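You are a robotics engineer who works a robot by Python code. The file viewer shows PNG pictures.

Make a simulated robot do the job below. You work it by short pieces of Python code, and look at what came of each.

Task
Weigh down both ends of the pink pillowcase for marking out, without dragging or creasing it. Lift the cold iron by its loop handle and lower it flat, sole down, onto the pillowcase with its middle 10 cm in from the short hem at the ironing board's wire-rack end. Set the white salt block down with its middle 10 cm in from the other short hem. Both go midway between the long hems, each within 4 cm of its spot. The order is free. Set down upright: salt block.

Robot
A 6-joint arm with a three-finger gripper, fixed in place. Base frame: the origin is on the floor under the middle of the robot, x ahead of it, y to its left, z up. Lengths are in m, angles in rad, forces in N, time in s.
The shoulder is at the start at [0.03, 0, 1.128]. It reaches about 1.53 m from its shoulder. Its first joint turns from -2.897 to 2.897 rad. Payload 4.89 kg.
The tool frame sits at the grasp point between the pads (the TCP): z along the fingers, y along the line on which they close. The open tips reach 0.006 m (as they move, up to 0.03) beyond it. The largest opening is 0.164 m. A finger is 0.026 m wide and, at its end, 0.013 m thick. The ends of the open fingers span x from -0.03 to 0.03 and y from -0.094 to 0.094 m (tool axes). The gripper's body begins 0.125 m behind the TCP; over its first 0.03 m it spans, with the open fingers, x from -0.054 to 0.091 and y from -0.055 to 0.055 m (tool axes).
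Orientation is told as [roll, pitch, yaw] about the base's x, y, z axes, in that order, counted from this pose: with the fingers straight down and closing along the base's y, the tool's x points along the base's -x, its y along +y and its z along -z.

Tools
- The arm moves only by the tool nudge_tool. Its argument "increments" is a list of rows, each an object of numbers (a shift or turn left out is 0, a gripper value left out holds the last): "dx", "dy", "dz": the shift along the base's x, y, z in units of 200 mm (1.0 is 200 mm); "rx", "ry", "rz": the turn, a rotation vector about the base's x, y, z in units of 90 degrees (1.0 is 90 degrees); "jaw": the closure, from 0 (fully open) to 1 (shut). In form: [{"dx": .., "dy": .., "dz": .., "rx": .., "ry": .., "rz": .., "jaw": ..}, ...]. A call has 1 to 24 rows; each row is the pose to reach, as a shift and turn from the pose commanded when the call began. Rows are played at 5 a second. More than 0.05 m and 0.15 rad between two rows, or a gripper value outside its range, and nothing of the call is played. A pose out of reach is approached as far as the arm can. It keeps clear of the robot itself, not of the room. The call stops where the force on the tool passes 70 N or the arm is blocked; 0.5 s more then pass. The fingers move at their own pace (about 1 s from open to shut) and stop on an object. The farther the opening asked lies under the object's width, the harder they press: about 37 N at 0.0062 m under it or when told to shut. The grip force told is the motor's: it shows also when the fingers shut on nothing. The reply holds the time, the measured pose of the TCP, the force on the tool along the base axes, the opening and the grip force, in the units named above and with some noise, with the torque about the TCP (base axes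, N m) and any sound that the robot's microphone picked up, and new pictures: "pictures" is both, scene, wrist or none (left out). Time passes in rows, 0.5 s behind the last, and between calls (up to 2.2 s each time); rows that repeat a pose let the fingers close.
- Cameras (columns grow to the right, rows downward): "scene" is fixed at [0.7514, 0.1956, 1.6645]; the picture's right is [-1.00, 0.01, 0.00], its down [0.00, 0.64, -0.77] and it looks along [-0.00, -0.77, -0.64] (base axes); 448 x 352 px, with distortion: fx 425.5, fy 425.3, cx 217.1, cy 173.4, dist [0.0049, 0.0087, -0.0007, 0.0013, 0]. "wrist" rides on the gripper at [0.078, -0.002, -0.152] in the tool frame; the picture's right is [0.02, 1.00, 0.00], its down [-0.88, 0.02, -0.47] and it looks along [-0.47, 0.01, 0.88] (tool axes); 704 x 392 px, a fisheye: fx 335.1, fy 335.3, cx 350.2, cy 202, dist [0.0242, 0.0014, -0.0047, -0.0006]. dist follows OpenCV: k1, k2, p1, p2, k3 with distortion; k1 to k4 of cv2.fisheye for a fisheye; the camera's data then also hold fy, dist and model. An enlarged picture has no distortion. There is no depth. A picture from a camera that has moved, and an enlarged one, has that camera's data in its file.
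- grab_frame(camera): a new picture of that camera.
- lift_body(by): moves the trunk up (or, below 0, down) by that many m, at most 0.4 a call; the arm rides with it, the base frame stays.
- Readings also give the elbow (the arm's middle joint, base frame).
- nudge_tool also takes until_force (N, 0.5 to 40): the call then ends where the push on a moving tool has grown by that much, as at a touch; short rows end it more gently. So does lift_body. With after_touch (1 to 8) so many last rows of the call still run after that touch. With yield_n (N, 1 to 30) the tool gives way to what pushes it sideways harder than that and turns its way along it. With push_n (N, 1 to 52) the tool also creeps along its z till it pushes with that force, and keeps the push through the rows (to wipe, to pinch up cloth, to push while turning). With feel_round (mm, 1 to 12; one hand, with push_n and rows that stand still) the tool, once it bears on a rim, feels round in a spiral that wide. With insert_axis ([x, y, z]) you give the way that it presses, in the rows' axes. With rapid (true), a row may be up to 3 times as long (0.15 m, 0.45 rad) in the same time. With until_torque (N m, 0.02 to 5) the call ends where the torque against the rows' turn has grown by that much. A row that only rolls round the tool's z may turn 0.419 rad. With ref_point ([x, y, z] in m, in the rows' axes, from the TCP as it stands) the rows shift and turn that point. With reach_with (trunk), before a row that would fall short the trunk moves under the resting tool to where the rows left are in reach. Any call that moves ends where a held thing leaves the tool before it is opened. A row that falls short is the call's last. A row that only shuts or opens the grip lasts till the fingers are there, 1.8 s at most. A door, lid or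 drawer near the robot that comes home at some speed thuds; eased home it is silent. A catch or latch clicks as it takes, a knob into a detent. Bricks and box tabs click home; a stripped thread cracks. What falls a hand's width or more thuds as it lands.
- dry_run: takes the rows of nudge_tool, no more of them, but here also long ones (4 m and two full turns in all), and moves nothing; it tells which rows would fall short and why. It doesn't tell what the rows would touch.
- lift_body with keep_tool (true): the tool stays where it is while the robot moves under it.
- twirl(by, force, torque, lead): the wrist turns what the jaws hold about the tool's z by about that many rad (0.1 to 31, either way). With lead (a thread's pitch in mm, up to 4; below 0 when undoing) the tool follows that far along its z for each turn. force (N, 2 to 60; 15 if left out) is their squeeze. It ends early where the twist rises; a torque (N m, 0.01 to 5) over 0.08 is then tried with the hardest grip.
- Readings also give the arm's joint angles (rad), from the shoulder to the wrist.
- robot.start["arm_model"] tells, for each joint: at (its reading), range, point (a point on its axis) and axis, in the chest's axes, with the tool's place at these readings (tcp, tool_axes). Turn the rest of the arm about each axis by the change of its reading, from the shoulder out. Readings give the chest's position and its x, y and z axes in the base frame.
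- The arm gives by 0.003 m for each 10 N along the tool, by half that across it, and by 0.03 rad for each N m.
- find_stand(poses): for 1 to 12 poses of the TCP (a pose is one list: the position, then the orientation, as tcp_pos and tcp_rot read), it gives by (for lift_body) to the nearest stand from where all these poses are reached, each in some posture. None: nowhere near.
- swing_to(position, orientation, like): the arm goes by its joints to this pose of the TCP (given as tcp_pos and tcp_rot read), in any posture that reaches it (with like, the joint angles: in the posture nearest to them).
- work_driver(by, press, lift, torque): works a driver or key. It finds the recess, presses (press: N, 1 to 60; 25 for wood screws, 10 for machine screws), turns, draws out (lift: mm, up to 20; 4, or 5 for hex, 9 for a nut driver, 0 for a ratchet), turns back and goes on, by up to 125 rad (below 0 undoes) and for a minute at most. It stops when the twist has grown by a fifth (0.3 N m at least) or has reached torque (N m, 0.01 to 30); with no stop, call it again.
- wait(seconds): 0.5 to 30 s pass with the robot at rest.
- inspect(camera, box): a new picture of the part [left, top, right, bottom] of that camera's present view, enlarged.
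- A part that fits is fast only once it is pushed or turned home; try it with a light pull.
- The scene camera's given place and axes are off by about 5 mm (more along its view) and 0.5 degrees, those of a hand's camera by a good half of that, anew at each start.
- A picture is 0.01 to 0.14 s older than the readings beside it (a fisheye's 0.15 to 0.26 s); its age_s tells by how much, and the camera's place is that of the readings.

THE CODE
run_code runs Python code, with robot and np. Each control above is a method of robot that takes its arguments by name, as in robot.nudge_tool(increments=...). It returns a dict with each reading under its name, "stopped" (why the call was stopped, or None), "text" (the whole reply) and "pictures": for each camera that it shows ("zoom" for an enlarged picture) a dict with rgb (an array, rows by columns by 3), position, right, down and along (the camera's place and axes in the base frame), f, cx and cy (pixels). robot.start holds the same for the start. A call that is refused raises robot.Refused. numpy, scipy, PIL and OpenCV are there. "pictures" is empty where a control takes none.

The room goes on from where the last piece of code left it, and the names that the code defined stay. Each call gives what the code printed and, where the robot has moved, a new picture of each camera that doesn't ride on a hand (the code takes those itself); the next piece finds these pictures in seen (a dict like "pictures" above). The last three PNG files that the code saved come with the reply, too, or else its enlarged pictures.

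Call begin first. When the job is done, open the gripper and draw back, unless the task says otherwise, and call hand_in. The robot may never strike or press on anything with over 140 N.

Request:
begin()

```text
The code runs in /workdir/runs/start0.
time_s: 0.0
tcp_pos: [0.4728, -0.4136, 1.1138]
tcp_rot: [0.0, 0.001, 0.001]
force: [0.2, -0.1, 0.2]
moment: [0.02, 0.01, 0.01]
width: 0.1637
finger_force: 0.0
joint angles: [0.75, 0.091, 0.0, 2.169, 0.0, 1.571, -0.75]
elbow: [0.0723, -0.0364, 1.7206]
trunk travel left (down, up): [-0.175, 0.215]
chest position: [-0.0007, 0.0002, 1.128]
chest axes: [[1.0, 0.0, 0.0], [0.0, 1.0, 0.0], [0.0, 0.0, 1.0]]
at 0 s; pictures: scene
```

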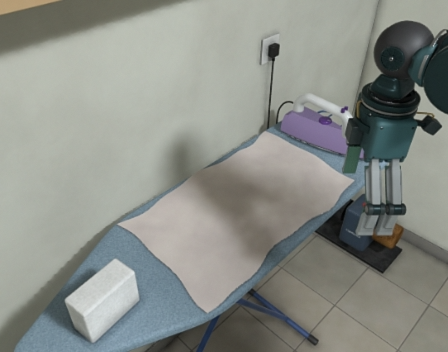

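```python
from PIL import Image
import cv2, json
print({k:(v if k not in('pictures',) else list(v)) for k,v in robot.start.items()})
r=robot.grab_frame(camera='scene'); S0=r['pictures']['scene']
print({k:v for k,v in S0.items() if k!='rgb'})
Image.fromarray(S0['rgb']).resize((1344,1056),Image.LANCZOS).save('s.png')
r=robot.grab_frame(camera='wrist'); W0=r['pictures']['wrist']
print({k:v for k,v in W0.items() if k!='rgb'})
Image.fromarray(W0['rgb']).resize((1408,784),Image.LANCZOS).save('w.png')
r=robot.inspect(camera='scene',box=[250,70,400,190]); Z=r['pictures']['zoom']
print({k:v for k,v in Z.items() if k!='rgb'}, Z['rgb'].shape)
Image.fromarray(Z['rgb']).save('z.png')
```

```text
{'stopped': None, 'text': 'time_s: 0.0\ntcp_pos: [0.4728, -0.4136, 1.1138]\ntcp_rot: [0.0, 0.001, 0.001]\nforce: [0.2, -0.1, 0.2]\nmoment: [0.02, 0.01, 0.01]\nwidth: 0.1637\nfinger_force: 0.0\njoint angles: [0.75, 0.091, 0.0, 2.169, 0.0, 1.571, -0.75]\nelbow: [0.0723, -0.0364, 1.7206]\ntrunk travel left (down, up): [-0.175, 0.215]\nchest position: [-0.0007, 0.0002, 1.128]\nchest axes: [[1.0, 0.0, 0.0], [0.0, 1.0, 0.0], [0.0, 0.0, 1.0]]', 'time_s': 0.0, 'tcp_pos': [0.4728, -0.4136, 1.1138], 'tcp_rot': [0.0, 0.001, 0.001], 'force': [0.2, -0.1, 0.2], 'moment': [0.02, 0.01, 0.01], 'width': 0.1637, 'finger_force': 0.0, 'joint angles': [0.75, 0.091, 0.0, 2.169, 0.0, 1.571, -0.75], 'elbow': [0.0723, -0.0364, 1.7206], 'trunk travel left (down, up)': [-0.175, 0.215], 'chest position': [-0.0007, 0.0002, 1.128], 'chest axes': [[1.0, 0.0, 0.0], [0.0, 1.0, 0.0], [0.0, 0.0, 1.0]], 'pictures': ['scene', 'wrist'], 'arm_model': {'at': [0.75032, 0.09076, 0.0, 2.16979, 0.0, 1.5708, -0.75032], 'range': [[-2.86234, 2.86234], [-0.90757, 1.46608], [0.0, 0.0], [0.48869, 2.9147], [-2.86234, 2.86234], [-2.00713, 2.00713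], [-3.00197, 3.00197]], 'point': [[0.03, 0.0, -0.178], [0.03, 0.0, 0.0], [0.0418, -0.011, 0.1771], [0.0693, -0.0367, 0.5904], [0.3999, -0.3448, 0.2818], [0.473, -0.413, 0.2818], [0.473, -0.413, 0.2168]], 'axis': [[0.0, 0.0, -1.0], [0.0, 0.0, 0.0], [0.0, 0.0, 0.0], [0.0, 0.0, 0.0], [0.7314, -0.6819, 0.0], [0.6819, 0.7314, 0.0], [0.0, 0.0, -1.0]], 'slides': [False, False, False, False, False, False, False], 'tcp': [0.473, -0.413, -0.0152], 'tool_axes': [[-1.0, 0.0001, 0.0], [0.0001, 1.0, 0.0], [0.0, 0.0, -1.0]]}}
{'position': array([0.7514, 0.1956, 1.6645]), 'right': array([-1.    ,  0.0056,  0.    ]), 'down': array([ 0.0035,  0.6368, -0.7711]), 'along': array([-0.0043, -0.771 , -0.6368]), 'f': 425.5, 'cx': 217.1, 'cy': 173.4, 'fy': 425.3, 'dist': array([ 0.0049,  0.0087, -0.0007,  0.0013,  0.    ]), 'model': 'radial', 'age_s': 0.085}
{'position': array([ 0.3963, -0.4147,  1.2652]), 'right': array([-2.070e-02,  9.998e-01,  1.000e-04]), 'down': array([0.8805, 0.0182, 0.4737]), 'along': array([ 0.4736,  0.0099, -0.8807]), 'f': 335.1, 'cx': 350.2, 'cy': 202.0, 'fy': 335.3, 'dist': array([ 0.0242,  0.0014, -0.0047, -0.0006]), 'model': 'fisheye', 'age_s': 0.159}
{'position': array([0.7514, 0.1956, 1.6645]), 'right': array([-1.    ,  0.0056,  0.    ]), 'down': array([ 0.0035,  0.6368, -0.7711]), 'along': array([-0.0043, -0.771 , -0.6368]), 'f': 1248.6, 'cx': -91.9, 'cy': 303.2, 'age_s': 0.085} (352, 448, 3)
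at 0 s; pictures: s.png, w.png, z.png
```

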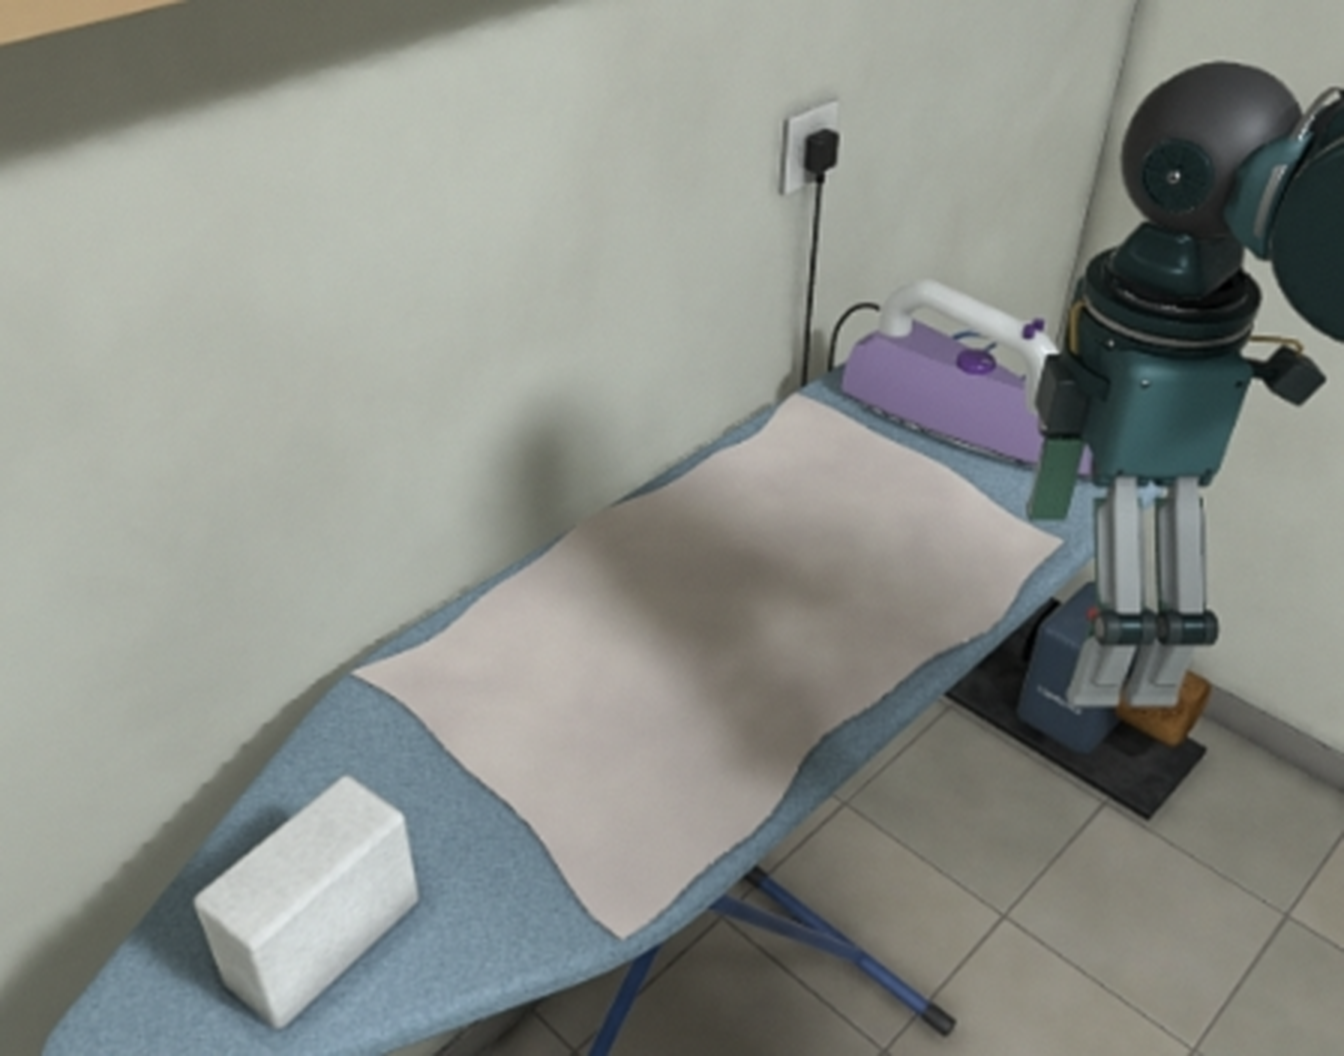

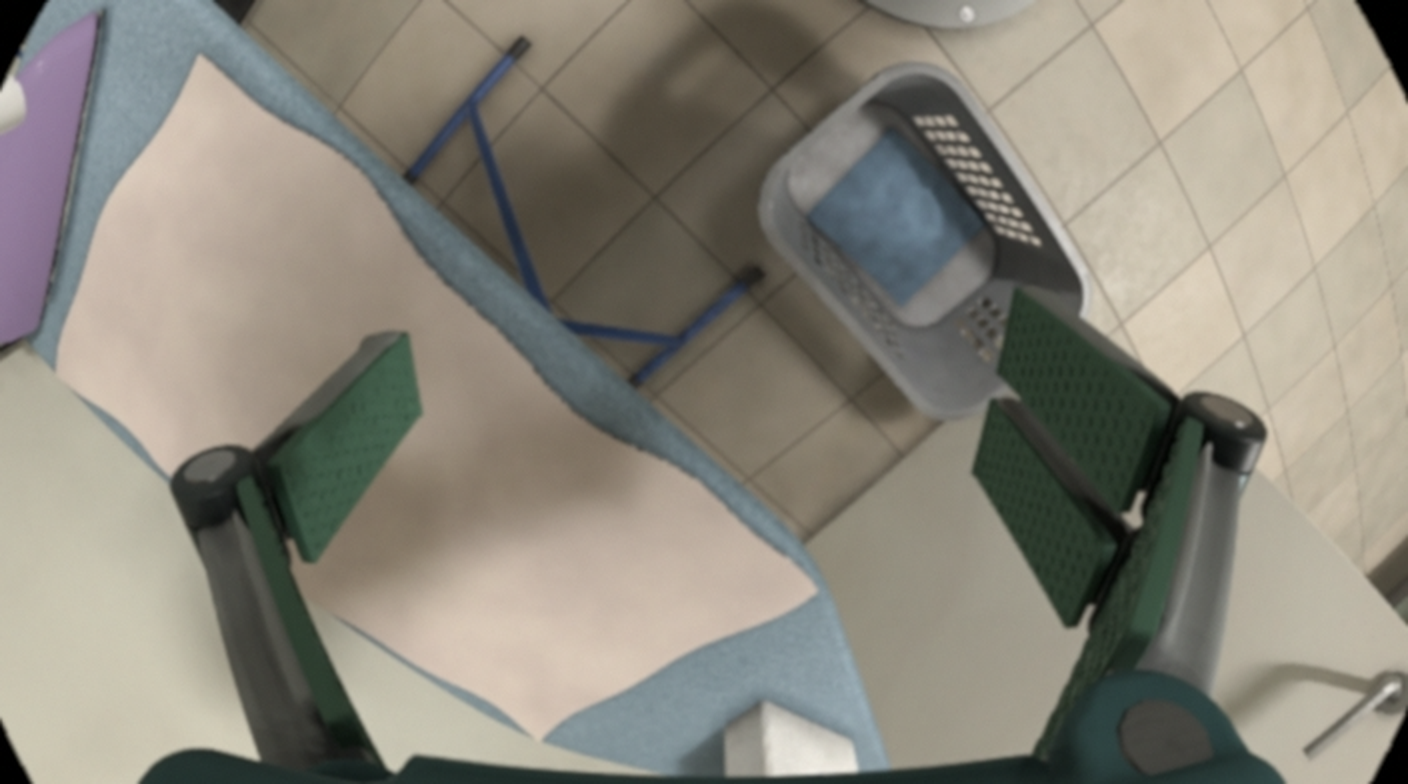

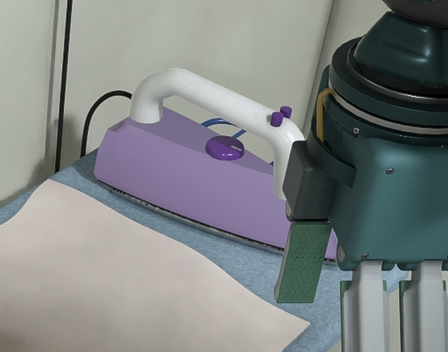

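```python
def ray(P,u,v):
    fx=P['f']; fy=P.get('fy',fx)
    K=np.array([[fx,0,P['cx']],[0,fy,P['cy']],[0,0,1.]])
    pt=np.array([[[u,v]]],float)
    m=P.get('model')
    if m=='fisheye':
        x,y=(u-P['cx'])/fx,(v-P['cy'])/fy
        td=np.hypot(x,y); t=td; k=P['dist']
        for _ in range(20):
            t=td/(1+k[0]*t**2+k[1]*t**4+k[2]*t**6+k[3]*t**8)
        d=np.array([x/max(td,1e-9)*np.sin(t),y/max(td,1e-9)*np.sin(t),np.cos(t)])
    elif m=='radial':
        x,y=cv2.undistortPoints(pt,K,np.array(P['dist']))[0,0]; d=np.array([x,y,1])
    else:
        d=np.array([(u-P['cx'])/fx,(v-P['cy'])/fy,1])
    w=d[0]*np.array(P['right'])+d[1]*np.array(P['down'])+d[2]*np.array(P['along'])
    return np.array(P['position']),w/np.linalg.norm(w)
def rs(P,u,v,s): return ray(P,(u+.5)/s-.5,(v+.5)/s-.5)
def tri(*rays):
    A=np.zeros((3,3));b=np.zeros(3)
    for o,d in rays:
        M=np.eye(3)-np.outer(d,d);A+=M;b+=M@o
    p=np.linalg.solve(A,b)
    return p.round(4),[round(float(np.linalg.norm(np.cross(p-o,d))),4) for o,d in rays]
def onz(r,z):
    o,d=r; return (o+d*(z-o[2])/d[2]).round(4)
def proj(P,X):
    X=np.atleast_2d(X)-np.array(P['position'])
    c=np.stack([X@np.array(P['right']),X@np.array(P['down']),X@np.array(P['along'])],1)
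    fx=P['f']; fy=P.get('fy',fx); m=P.get('model')
    if m=='fisheye':
        r=np.hypot(c[:,0],c[:,1]); t=np.arctan2(r,c[:,2]);k=P['dist']
        td=t*(1+k[0]*t**2+k[1]*t**4+k[2]*t**6+k[3]*t**8)
        x=c[:,0]/np.maximum(r,1e-9)*td;y=c[:,1]/np.maximum(r,1e-9)*td
    else:
        x=c[:,0]/c[:,2];y=c[:,1]/c[:,2]
        if m=='radial':
            k1,k2,p1,p2,k3=P['dist'];r2=x*x+y*y;g=1+k1*r2+k2*r2**2+k3*r2**3
            x,y=x*g+2*p1*x*y+p2*(r2+2*x*x),y*g+p1*(r2+2*y*y)+2*p2*x*y
    return np.stack([x*fx+P['cx'],y*fy+P['cy']],1)
for n,s,w in [('A',(800,393),(55,368)),('B',(1063,541),(201,54)),('C',(623,938),(820,592)),('D',(353,672),(541,741)),('blk',(402,815),(765,703)),('ironheel',(843,390),(37,332))]:
    print(n,tri(rs(S0,*s,3),rs(W0,*w,2)))
```

```text
A (array([ 0.58  , -0.9962,  0.8718]), [0.0053, 0.0053])
B (array([ 0.3493, -0.7505,  0.8603]), [0.004, 0.004])
C (array([ 0.7717, -0.3081,  0.8756]), [0.0042, 0.0042])
D (array([ 1.0037, -0.5657,  0.8745]), [0.0037, 0.0037])
blk (array([ 0.915 , -0.3606,  0.9069]), [0.0238, 0.0238])
ironheel (array([ 0.5362, -0.9757,  0.8909]), [0.0067, 0.0067])
at 0 s; pictures: none, as the robot has not moved
```

```python
from scipy.spatial.transform import Rotation as Rot
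R0=np.diag([-1.,1,-1])
def rotof(rpy): return Rot.from_euler('xyz',rpy)
last=robot.start
def st(r):
    print({k:r[k] for k in ('time_s','tcp_pos','tcp_rot','force','moment','width','finger_force','elbow','stopped') if k in r}, [l for l in r['text'].split('\n') if 'sound' in l.lower() or 'heard' in l.lower()])
def rows_to(pos,rpy,step=0.03,astep=0.1,jaw=None,cur=None,ease=True):
    cur=cur or last
    p0=np.array(cur['tcp_pos']); d=np.zeros(3) if pos is None else np.array(pos)-p0
    rv=np.zeros(3) if rpy is None else (rotof(rpy)*rotof(cur['tcp_rot']).inv()).as_rotvec()
    n=max(1,int(np.ceil(max(np.linalg.norm(d)/step,np.linalg.norm(rv)/astep))))
    return d,rv,n
def mk(d,rv,jaw=None):
    r=dict(dx=d[0]/.2,dy=d[1]/.2,dz=d[2]/.2,rx=rv[0]/(np.pi/2),ry=rv[1]/(np.pi/2),rz=rv[2]/(np.pi/2))
    r={k:float(v) for k,v in r.items()}
    if jaw is not None: r['jaw']=float(jaw)
    return r
def rel(d,rv=(0,0,0),step=0.03,astep=0.1,jaw=None,quiet=False,**kw):
    global last
    d=np.array(d,float);rv=np.array(rv,float)
    n=max(1,int(np.ceil(max(np.linalg.norm(d)/step,np.linalg.norm(rv)/astep))))
    done=0
    while done<n:
        m=min(22,n-done)
        rows=[mk(d*i/n,rv*i/n,jaw) for i in range(1,m+1)]
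        if done+m==n and 'until_force' not in kw: rows+= [rows[-1]]*2
        last=robot.nudge_tool(increments=rows,**kw); done+=m
        if last['stopped']: break
    if not quiet or last['stopped']: st(last)
    return last
def go(pos=None,rpy=None,**kw):
    d,rv,n=rows_to(pos,rpy)
    return rel(d,rv,**kw)
def dry(pos,rpy):
    d,rv,n=rows_to(pos,rpy)
    print(robot.dry_run(increments=[mk(d*i/8,rv*i/8) for i in range(1,9)])['text'])
def wrist(name='w.png',s=2):
    P=robot.grab_frame(camera='wrist')['pictures']['wrist']
    if name: Image.fromarray(P['rgb']).resize((704*s,392*s),Image.LANCZOS).save(name)
    return P
def scene(name='s.png',s=3):
    P=robot.grab_frame(camera='scene')['pictures']['scene']
    if name: Image.fromarray(P['rgb']).resize((448*s,352*s),Image.LANCZOS).save(name)
    return P
def zoom(cam,box,name='z.png',s=2):
    P=robot.inspect(camera=cam,box=list(box))['pictures']['zoom']
    h,w=P['rgb'].shape[:2]
    if name: Image.fromarray(P['rgb']).resize((w*s,h*s),Image.LANCZOS).save(name)
    return P
Y=np.radians(-44)
go([0.4728,-0.4136,1.16],[0,0,Y])
W1=wrist('w1.png')
dry([0.52,-0.46,1.25],[0,-1.0,Y])
```

```text
{'time_s': 2.1, 'tcp_pos': [0.4737, -0.4125, 1.1606], 'tcp_rot': [-0.002, 0.002, -0.77], 'force': [0.7, -0.1, -0.2], 'moment': [-0.04, 0.01, -0.03], 'width': 0.1637, 'finger_force': 0.0, 'elbow': [0.0506, -0.017, 1.7208], 'stopped': None} []
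would fall short: row 6, 7, 8 (row 6: the arm would meet the robot's body; short by 0.005 m and 0.052 rad; the last pose is in reach with the trunk moved by 0.05 m; with reach_with the robot looks for a place from which the rows are in reach)
at 2 s; pictures: scene, w1.png
```

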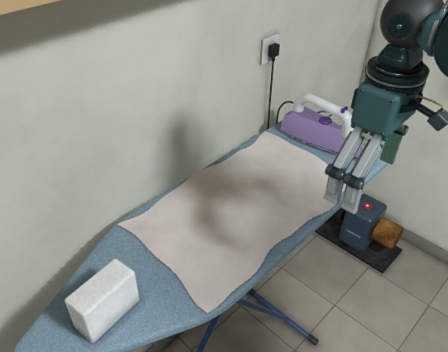

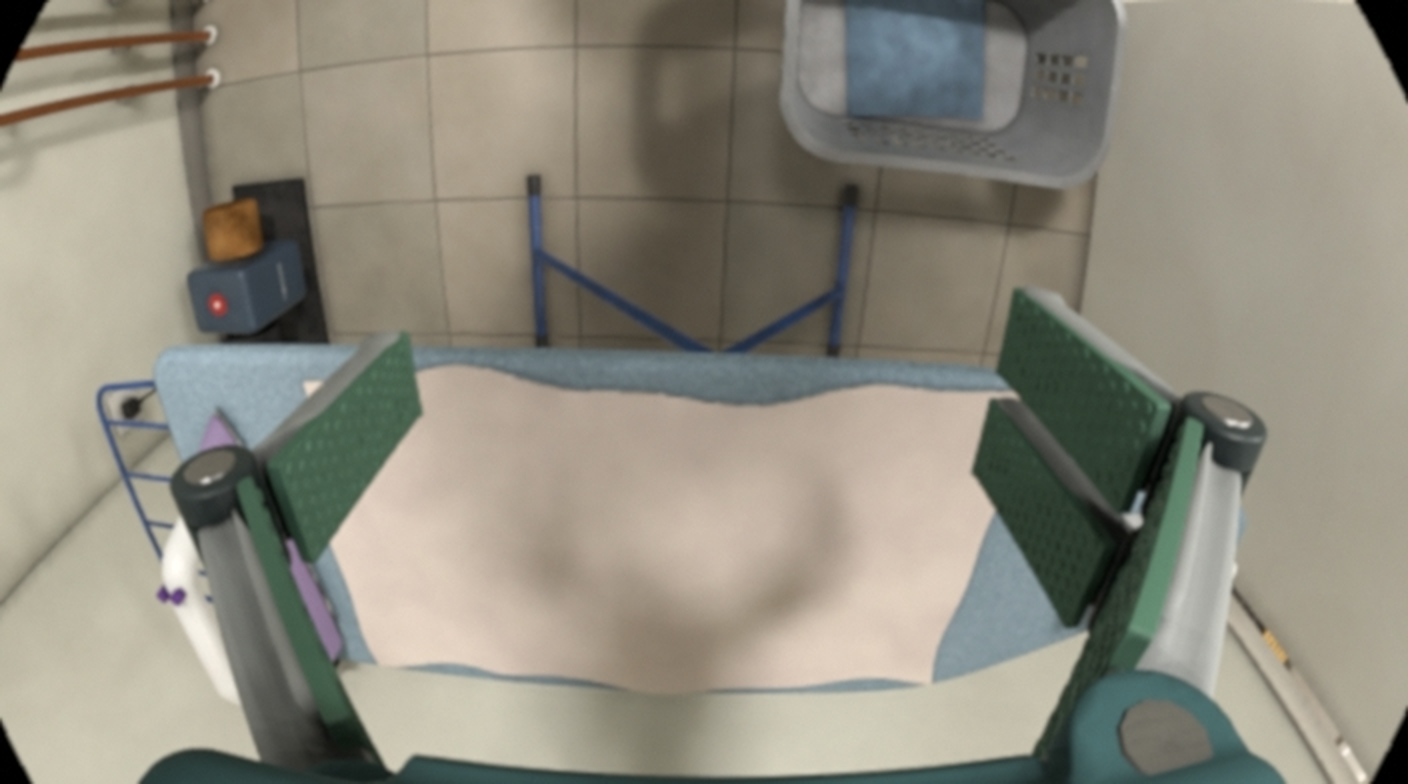

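```python
dry([0.58,-0.52,1.2],[0,-1.0,Y])
```

```text
every row is in reach
at 2 s; pictures: scene
```

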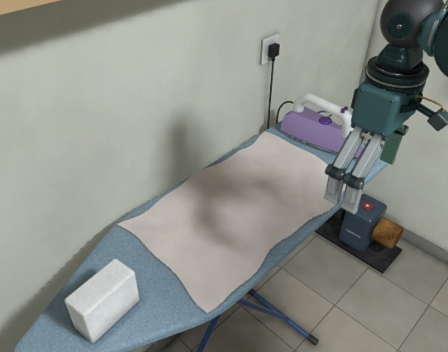

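```python
go([0.58,-0.52,1.2],[0,-1.0,Y])
W2=wrist('w2.png')
```

```text
{'time_s': 5.1, 'tcp_pos': [0.5802, -0.5224, 1.199], 'tcp_rot': [0.004, -1.005, -0.771], 'force': [0.7, -0.3, 0.3], 'moment': [0.0, -0.03, -0.05], 'width': 0.1637, 'finger_force': 0.1, 'elbow': [0.03, 0.0024, 1.7216], 'stopped': None} []
at 5 s; pictures: scene, w2.png
```

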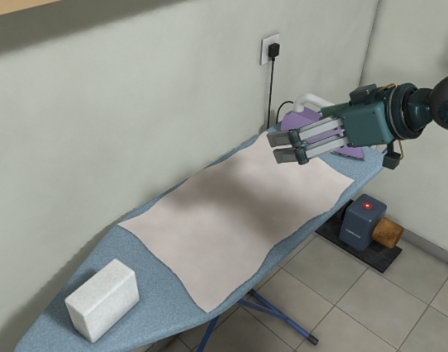

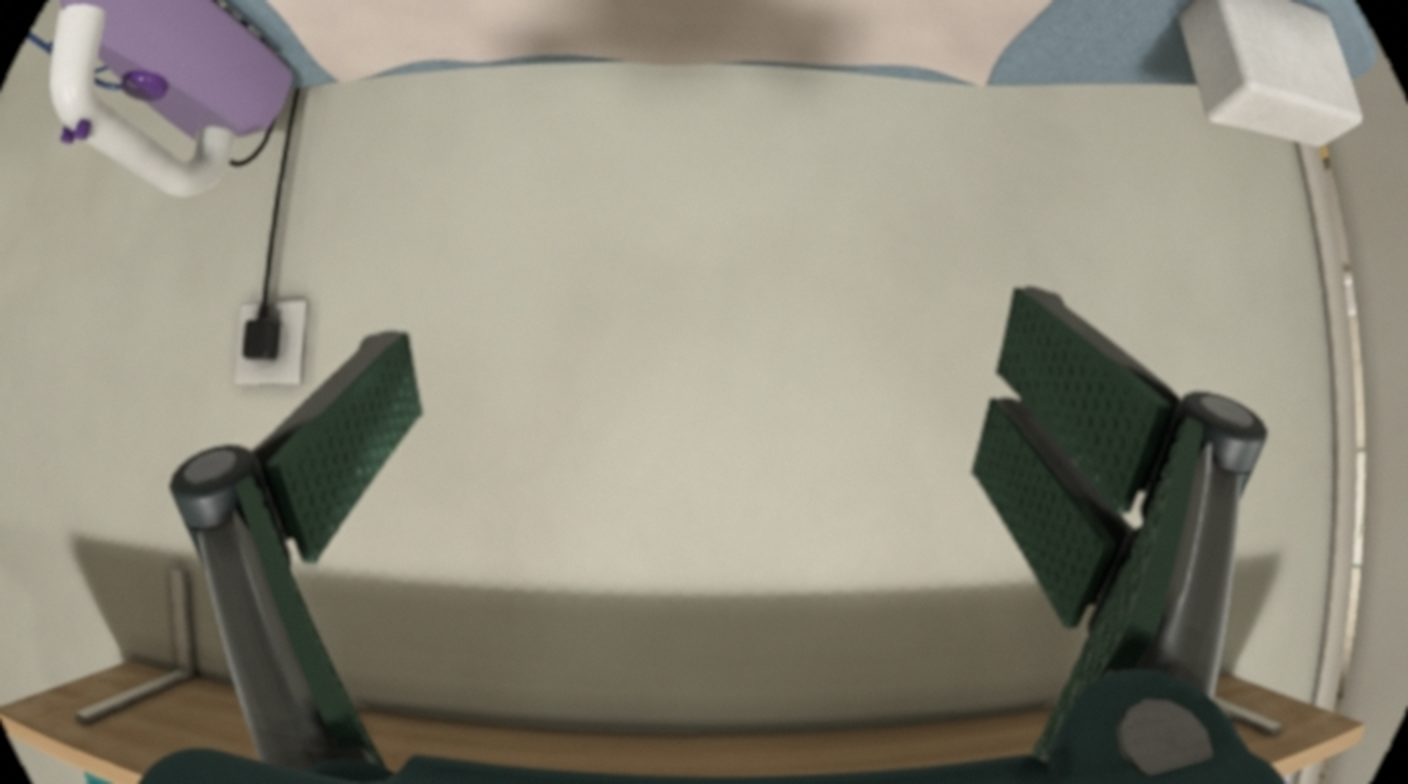

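```python
ea=np.array([np.cos(np.radians(46)),np.sin(np.radians(46)),0]); en=np.array([ea[1],-ea[0],0])
def B(p): return np.array([p@ea,p@en,p[2]]).round(4)   # board coords: a along, n toward wall
def U(a,n,z): return a*ea+n*en+np.array([0,0,z])
def onn(r,n):
    o,d=r; return o+d*(n-o@en)/(d@en)
def T(name,*r):
    p,e=tri(*r); print(name,p,B(p),e); return p
T('plate tl',rs(S0,787,119,3),rs(W2,301,384,2))
T('plate bl',rs(S0,783,194,3),rs(W2,307,299,2))
T('button',rs(S0,1028,330,3),rs(W2,83,127,2),rs(W1,178,596,2))
T('dial',rs(S0,976,361,3),rs(W2,145,85,2))
T('A',rs(S0,800,393,3),rs(W2,338,80,2),rs(W1,376,664,2))
T('D',rs(S0,353,672,3),rs(W2,986,84,2),rs(W1,932,682,2),rs(W0,541,741,2))
T('blk top far-iron',rs(S0,347,776,3),rs(W2,1211,122,2))
T('blk top near-iron',rs(S0,402,815,3),rs(W2,1245,83,2))
T('blk top far-nose',rs(S0,195,903,3),rs(W2,1320,145,2))
T('blk top near-nose',rs(S0,250,946,3),rs(W2,1360,118,2))
for n in (1.17,1.2):
  for uv in [(125,662),(700,735),(1228,675)]:
    print(n,B(onn(rs(W2,*uv,2),n)))
for z in (1.5,1.53,1.56):
    print(z,[B(onz(r,z)) for r in (rs(W2,0,712,2),rs(W2,1362,725,2),rs(S0,0,45,3),rs(S0,185,0,3))])
```

```text
plate tl [ 0.6062 -1.0598  1.1575] [-0.3413  1.1723  1.1575] [0.0033, 0.0033]
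plate bl [ 0.6051 -1.0615  1.0757] [-0.3432  1.1727  1.0757] [0.0031, 0.0031]
button [ 0.3792 -0.8814  1.0205] [-0.3706  0.885   1.0205] [0.0049, 0.0021, 0.0041]
dial [ 0.4169 -0.9003  0.9716] [-0.358   0.9253  0.9716] [0.004, 0.004]
A [ 0.5809 -0.9878  0.8803] [-0.307   1.104   0.8803] [0.0077, 0.0035, 0.0047]
D [ 1.0039 -0.5668  0.8758] [0.2896 1.1159 0.8758] [0.0054, 0.0039, 0.0011, 0.0021]
blk top far-iron [ 0.9603 -0.3745  0.9746] [0.3977 0.9509 0.9746] [0.0061, 0.0061]
blk top near-iron [ 0.9192 -0.3452  0.9688] [0.3902 0.901  0.9688] [0.0058, 0.0058]
blk top far-nose [ 1.0396 -0.2771  0.9705] [0.5228 0.9403 0.9705] [0.0063, 0.0063]
blk top near-nose [ 0.9977 -0.2459  0.9699] [0.5162 0.8885 0.9699] [0.0054, 0.0054]
1.17 [-0.6062  1.17    1.4715]
1.17 [0.0362 1.17   1.4624]
1.17 [0.614 1.17  1.461]
1.2 [-0.64    1.2     1.4853]
1.2 [0.0367 1.2    1.4757]
1.2 [0.6455 1.2    1.4742]
1.5 [array([-0.6563,  1.0083,  1.5   ]), array([0.7085, 1.0297, 1.5   ]), array([0.4857, 0.9053, 1.5   ]), array([0.4114, 0.9025, 1.5   ])]
1.53 [array([-0.7279,  1.0501,  1.53  ]), array([0.7803, 1.0737, 1.53  ]), array([0.518 , 0.8141, 1.53  ]), array([0.4572, 0.8117, 1.53  ])]
1.56 [array([-0.7996,  1.0919,  1.56  ]), array([0.8521, 1.1178, 1.56  ]), array([0.5503, 0.7227, 1.56  ]), array([0.503 , 0.7209, 1.56  ])]
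at 5 s; pictures: none, as the robot has not moved
```

```python
go(U(0.0,0.72,1.15),[0,0,Y])
W3=wrist('w3.png')
go(U(-0.37,0.78,1.15),[0,0,Y])
W4=wrist('w4.png')
```

```text
{'time_s': 7.9, 'tcp_pos': [0.5181, -0.4988, 1.1516], 'tcp_rot': [-0.001, -0.002, -0.766], 'force': [0.0, 0.4, 0.3], 'moment': [0.01, 0.03, 0.0], 'width': 0.1637, 'finger_force': 0.1, 'elbow': [0.111, -0.082, 1.7097], 'stopped': None} []
{'time_s': 11.2, 'tcp_pos': [0.3039, -0.8064, 1.1473], 'tcp_rot': [-0.001, -0.001, -0.766], 'force': [-1.0, 0.4, 0.6], 'moment': [-0.02, 0.0, 0.0], 'width': 0.1637, 'finger_force': 0.1, 'elbow': [0.1124, -0.2384, 1.6655], 'stopped': None} []
at 11 s; pictures: scene, w3.png, w4.png
```

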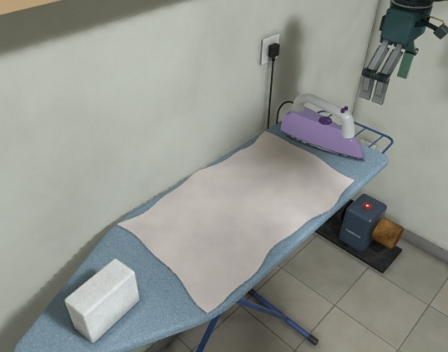

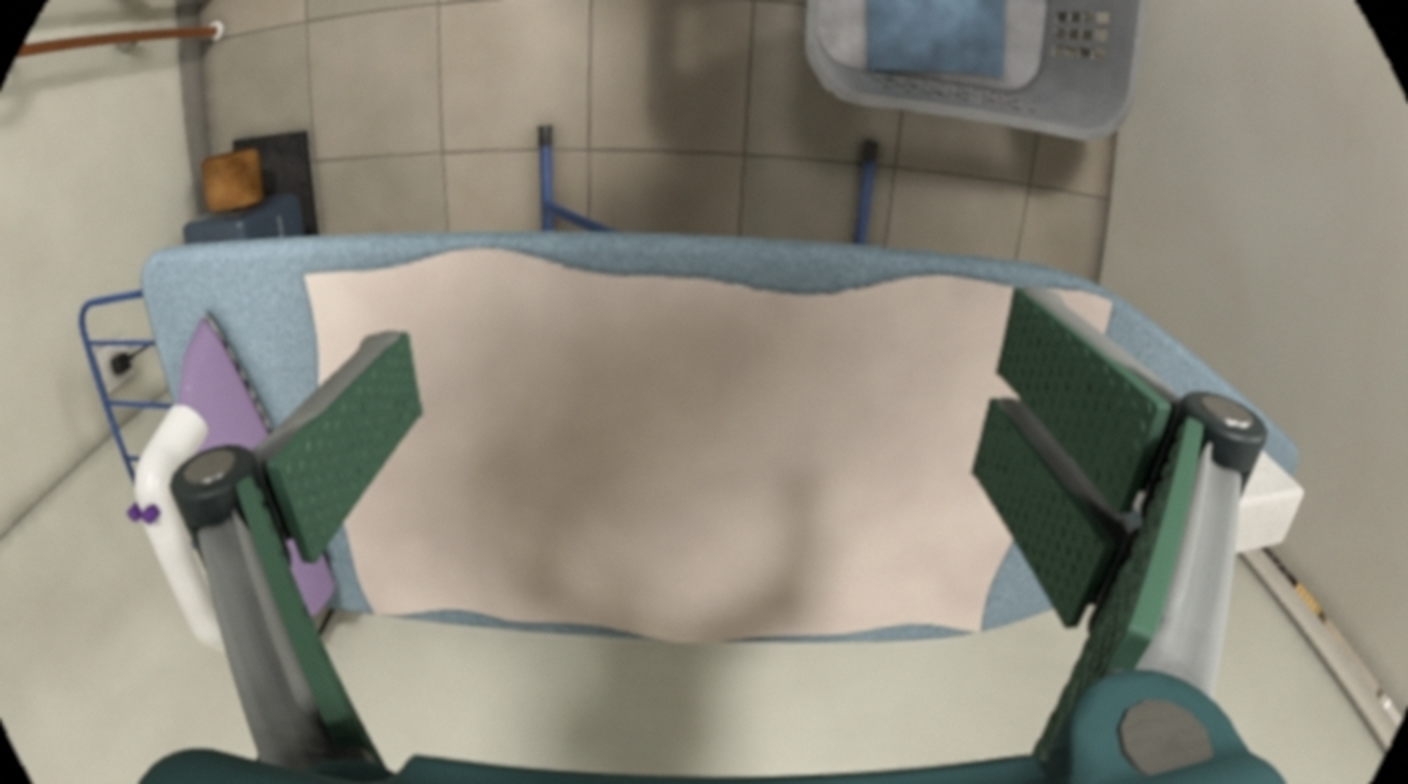

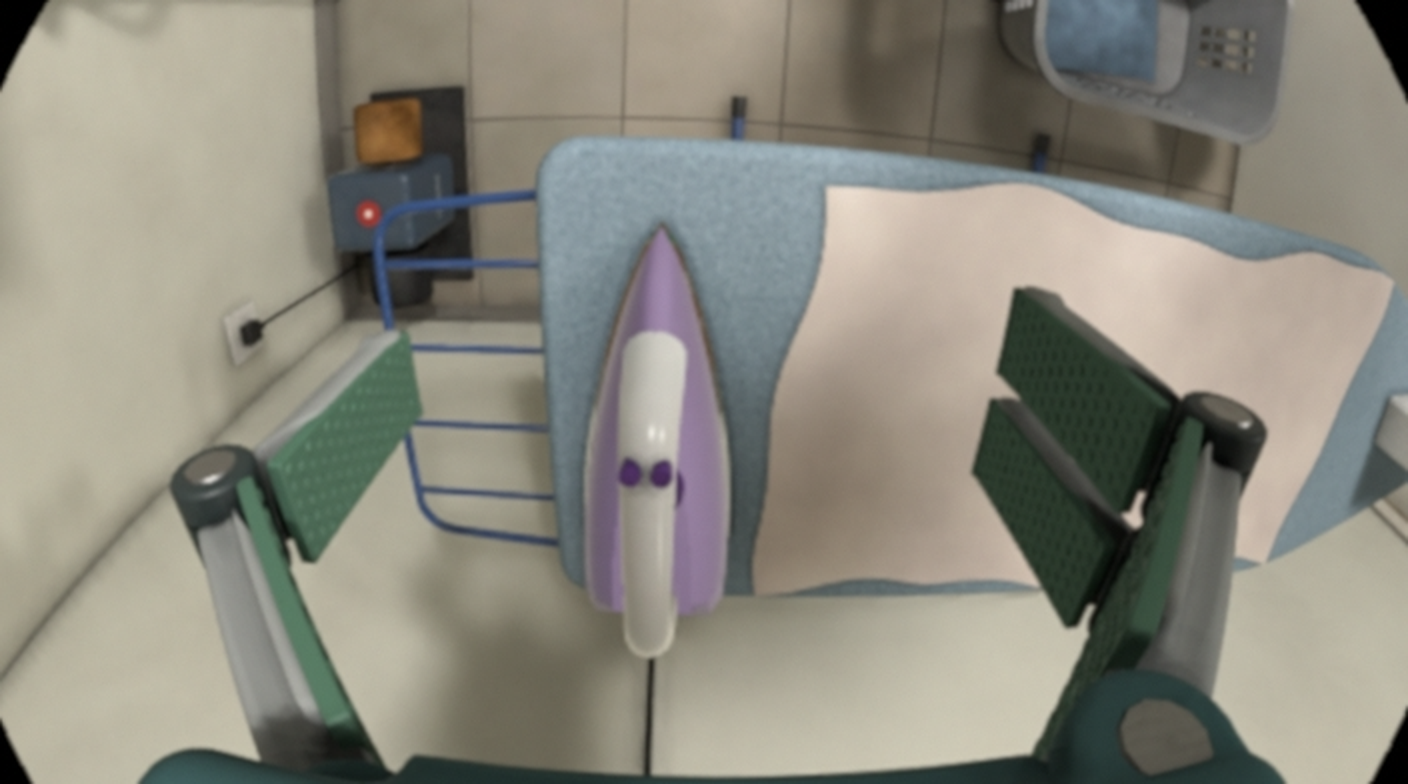

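```python
S1=scene(None)
Z1=zoom('scene',[272,80,374,170],'z1.png',3)
Z2=zoom('wrist',[250,100,410,340],'z2.png',2)
print(Z2['rgb'].shape,{k:v for k,v in Z2.items() if k!='rgb'})
go(U(-0.22,0.82,1.10),[0,0,Y])
W5=wrist('w5.png')
```

```text
(704, 704, 3) {'position': array([ 0.2468, -0.7541,  1.299 ]), 'right': array([ 0.6763,  0.7366, -0.0013]), 'down': array([ 0.6491, -0.5951,  0.4738]), 'along': array([ 0.3482, -0.3214, -0.8806]), 'f': 914.0, 'cx': 413.5, 'cy': 294.7, 'age_s': 0.182}
{'time_s': 13.3, 'tcp_pos': [0.4362, -0.7266, 1.1006], 'tcp_rot': [0.004, 0.006, -0.763], 'force': [0.3, -0.5, 0.4], 'moment': [-0.03, -0.04, 0.02], 'width': 0.1637, 'finger_force': 0.0, 'elbow': [0.1543, -0.2219, 1.6634], 'stopped': None} []
at 13 s; pictures: scene, z1.png, z2.png, w5.png
```

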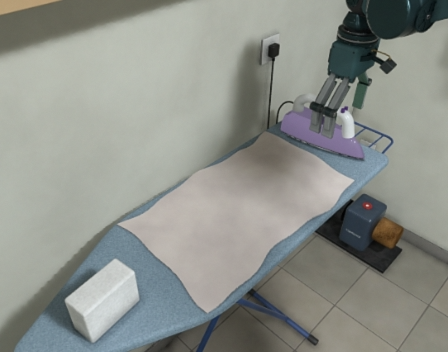

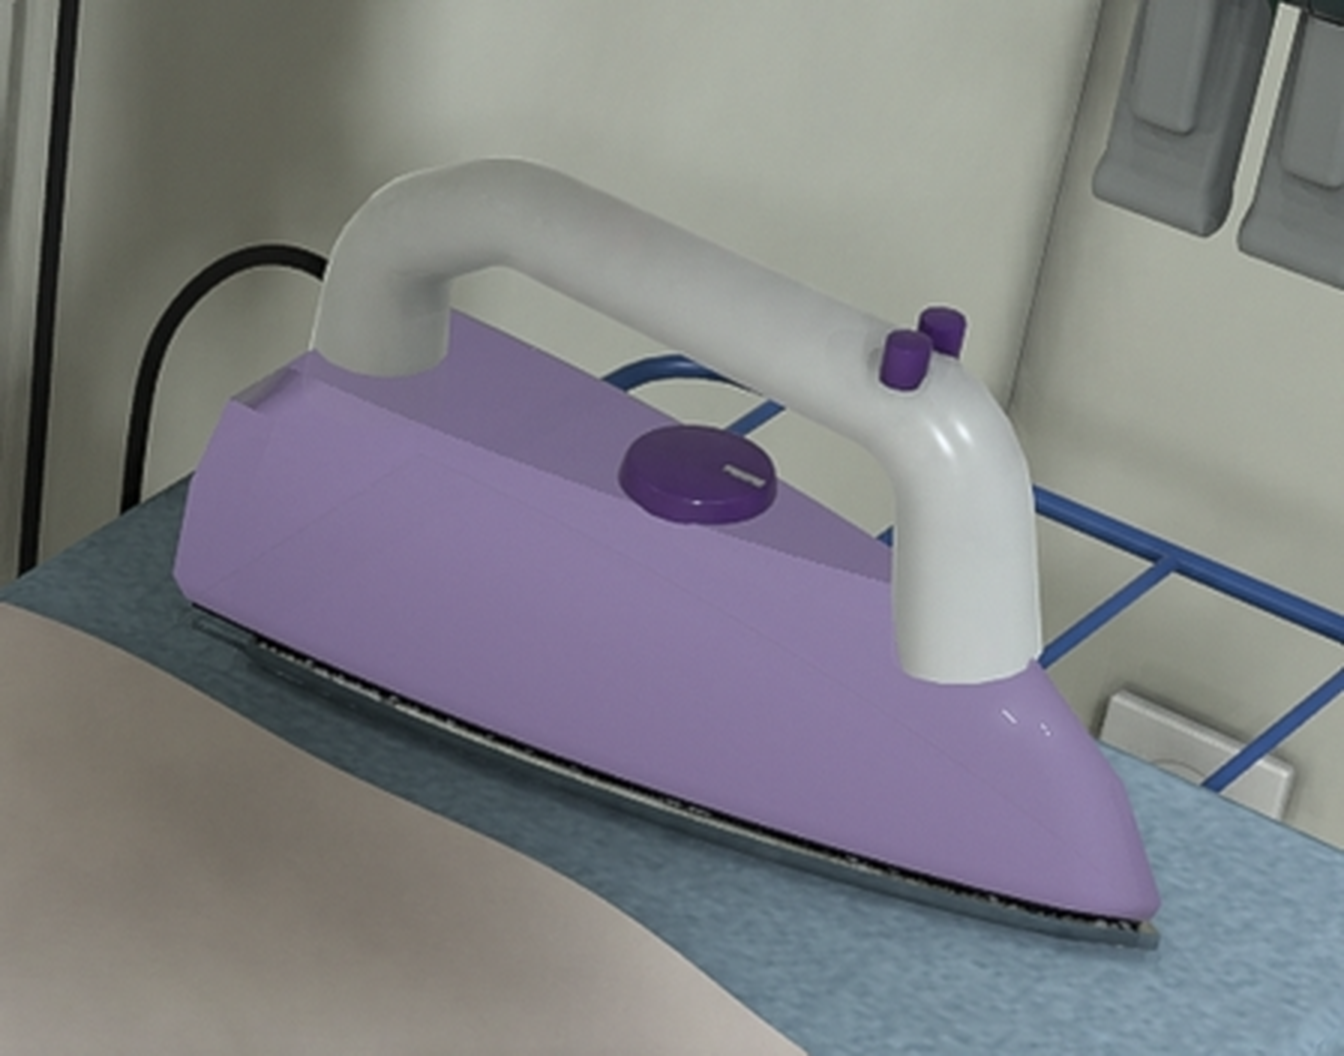

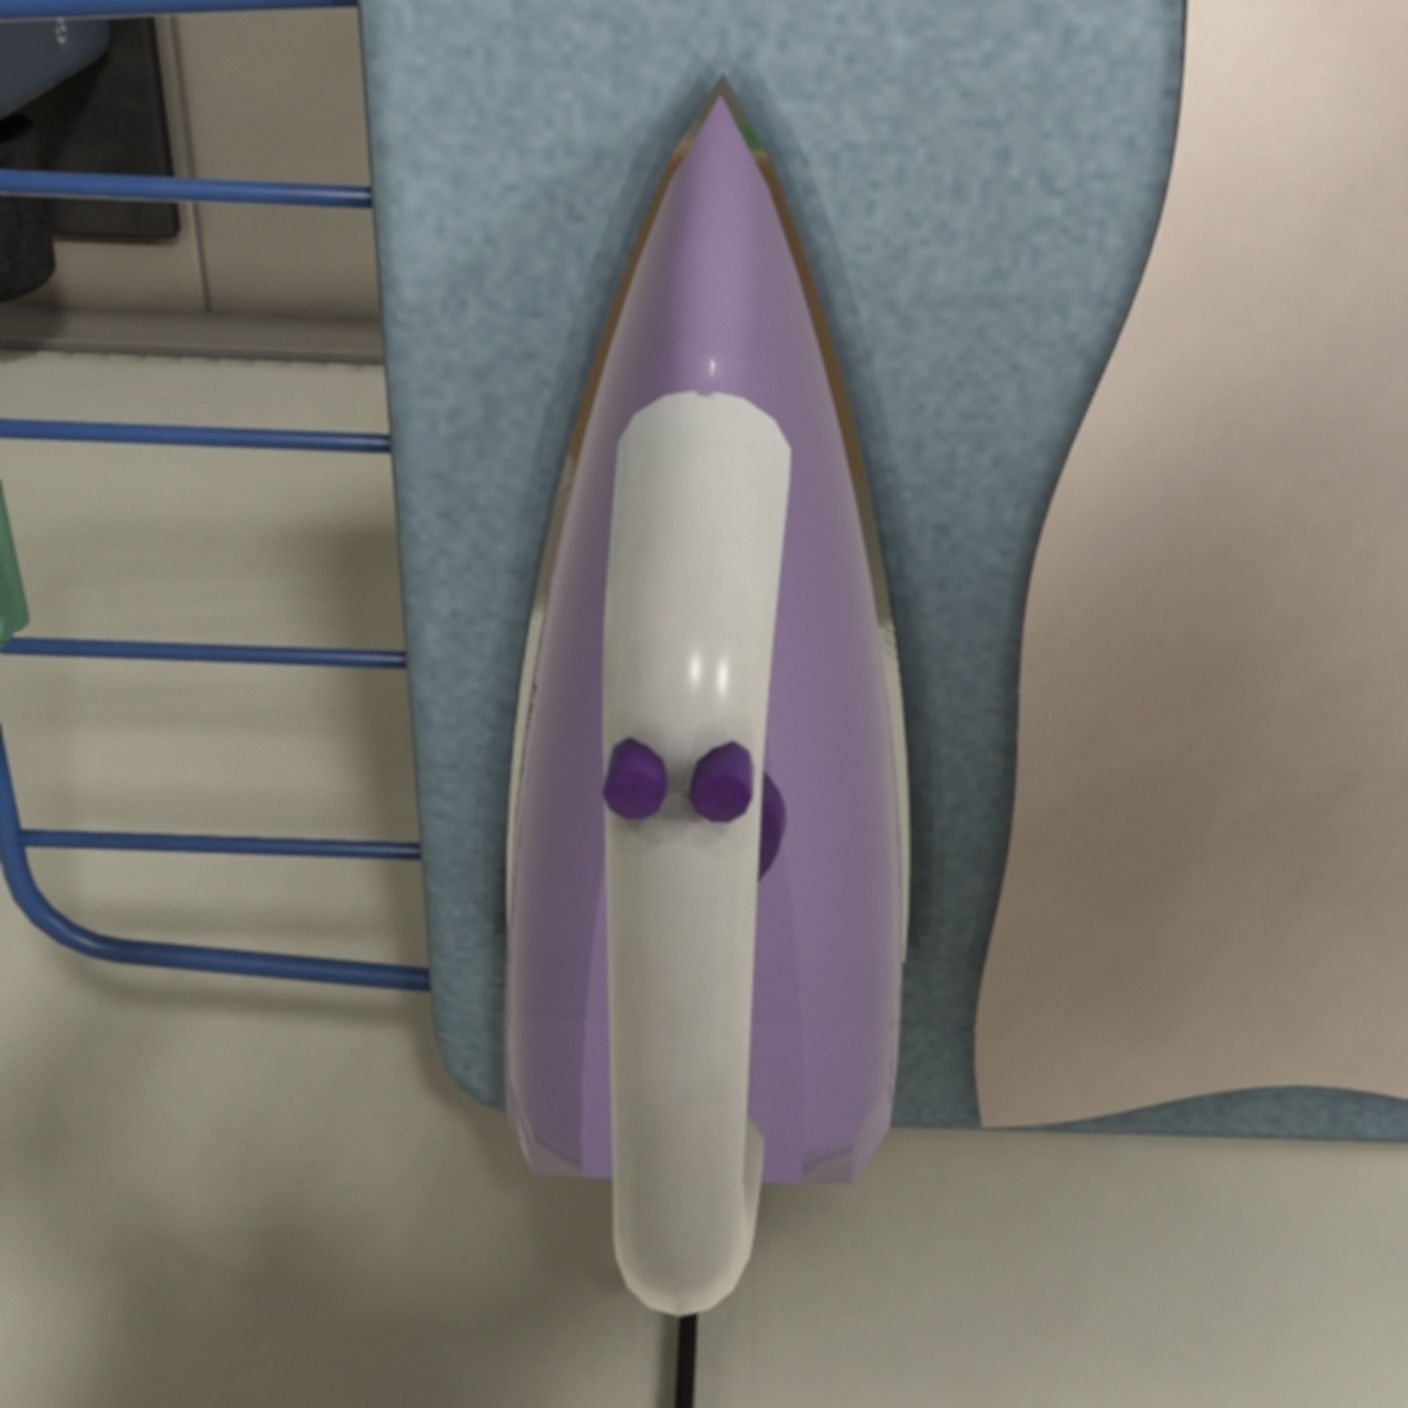

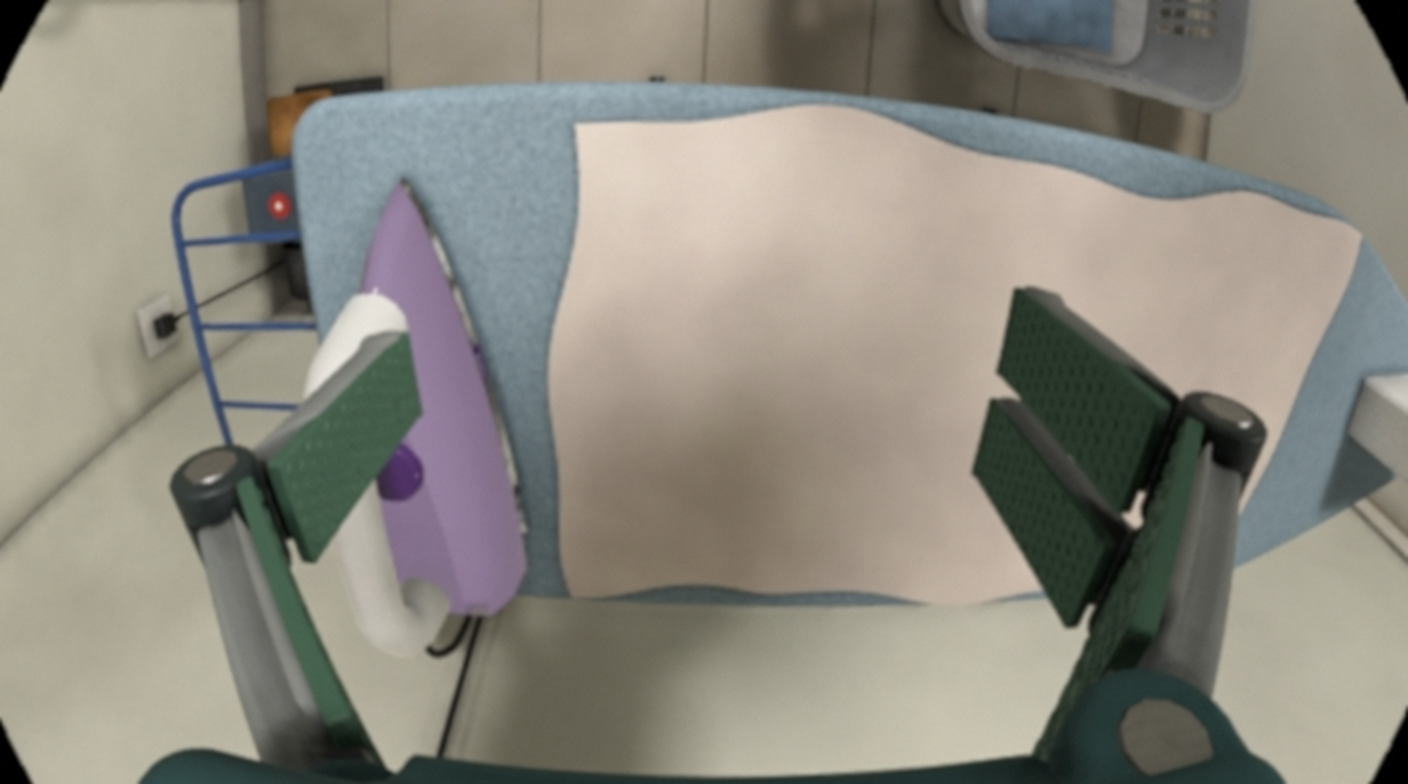

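```python
Z5=zoom('wrist',[150,40,450,340],'z5.png',2)
go(U(0.2,0.80,1.12),[0,0,Y])
W6=wrist('w6.png')
go(U(0.42,0.80,1.12),[0,0,Y])
W7=wrist('w7.png')
```

```text
{'time_s': 16.9, 'tcp_pos': [0.7145, -0.4145, 1.1211], 'tcp_rot': [-0.004, -0.001, -0.772], 'force': [0.3, -1.3, -0.5], 'moment': [0.07, 0.01, 0.04], 'width': 0.1637, 'finger_force': 0.1, 'elbow': [0.2168, -0.1127, 1.679], 'stopped': None} []
{'time_s': 19.1, 'tcp_pos': [0.8679, -0.2512, 1.1202], 'tcp_rot': [-0.004, -0.001, -0.77], 'force': [-0.3, -0.1, 0.5], 'moment': [0.08, -0.02, 0.02], 'width': 0.1637, 'finger_force': 0.1, 'elbow': [0.3019, -0.0801, 1.6502], 'stopped': None} []
at 19 s; pictures: scene, z5.png, w6.png, w7.png
```

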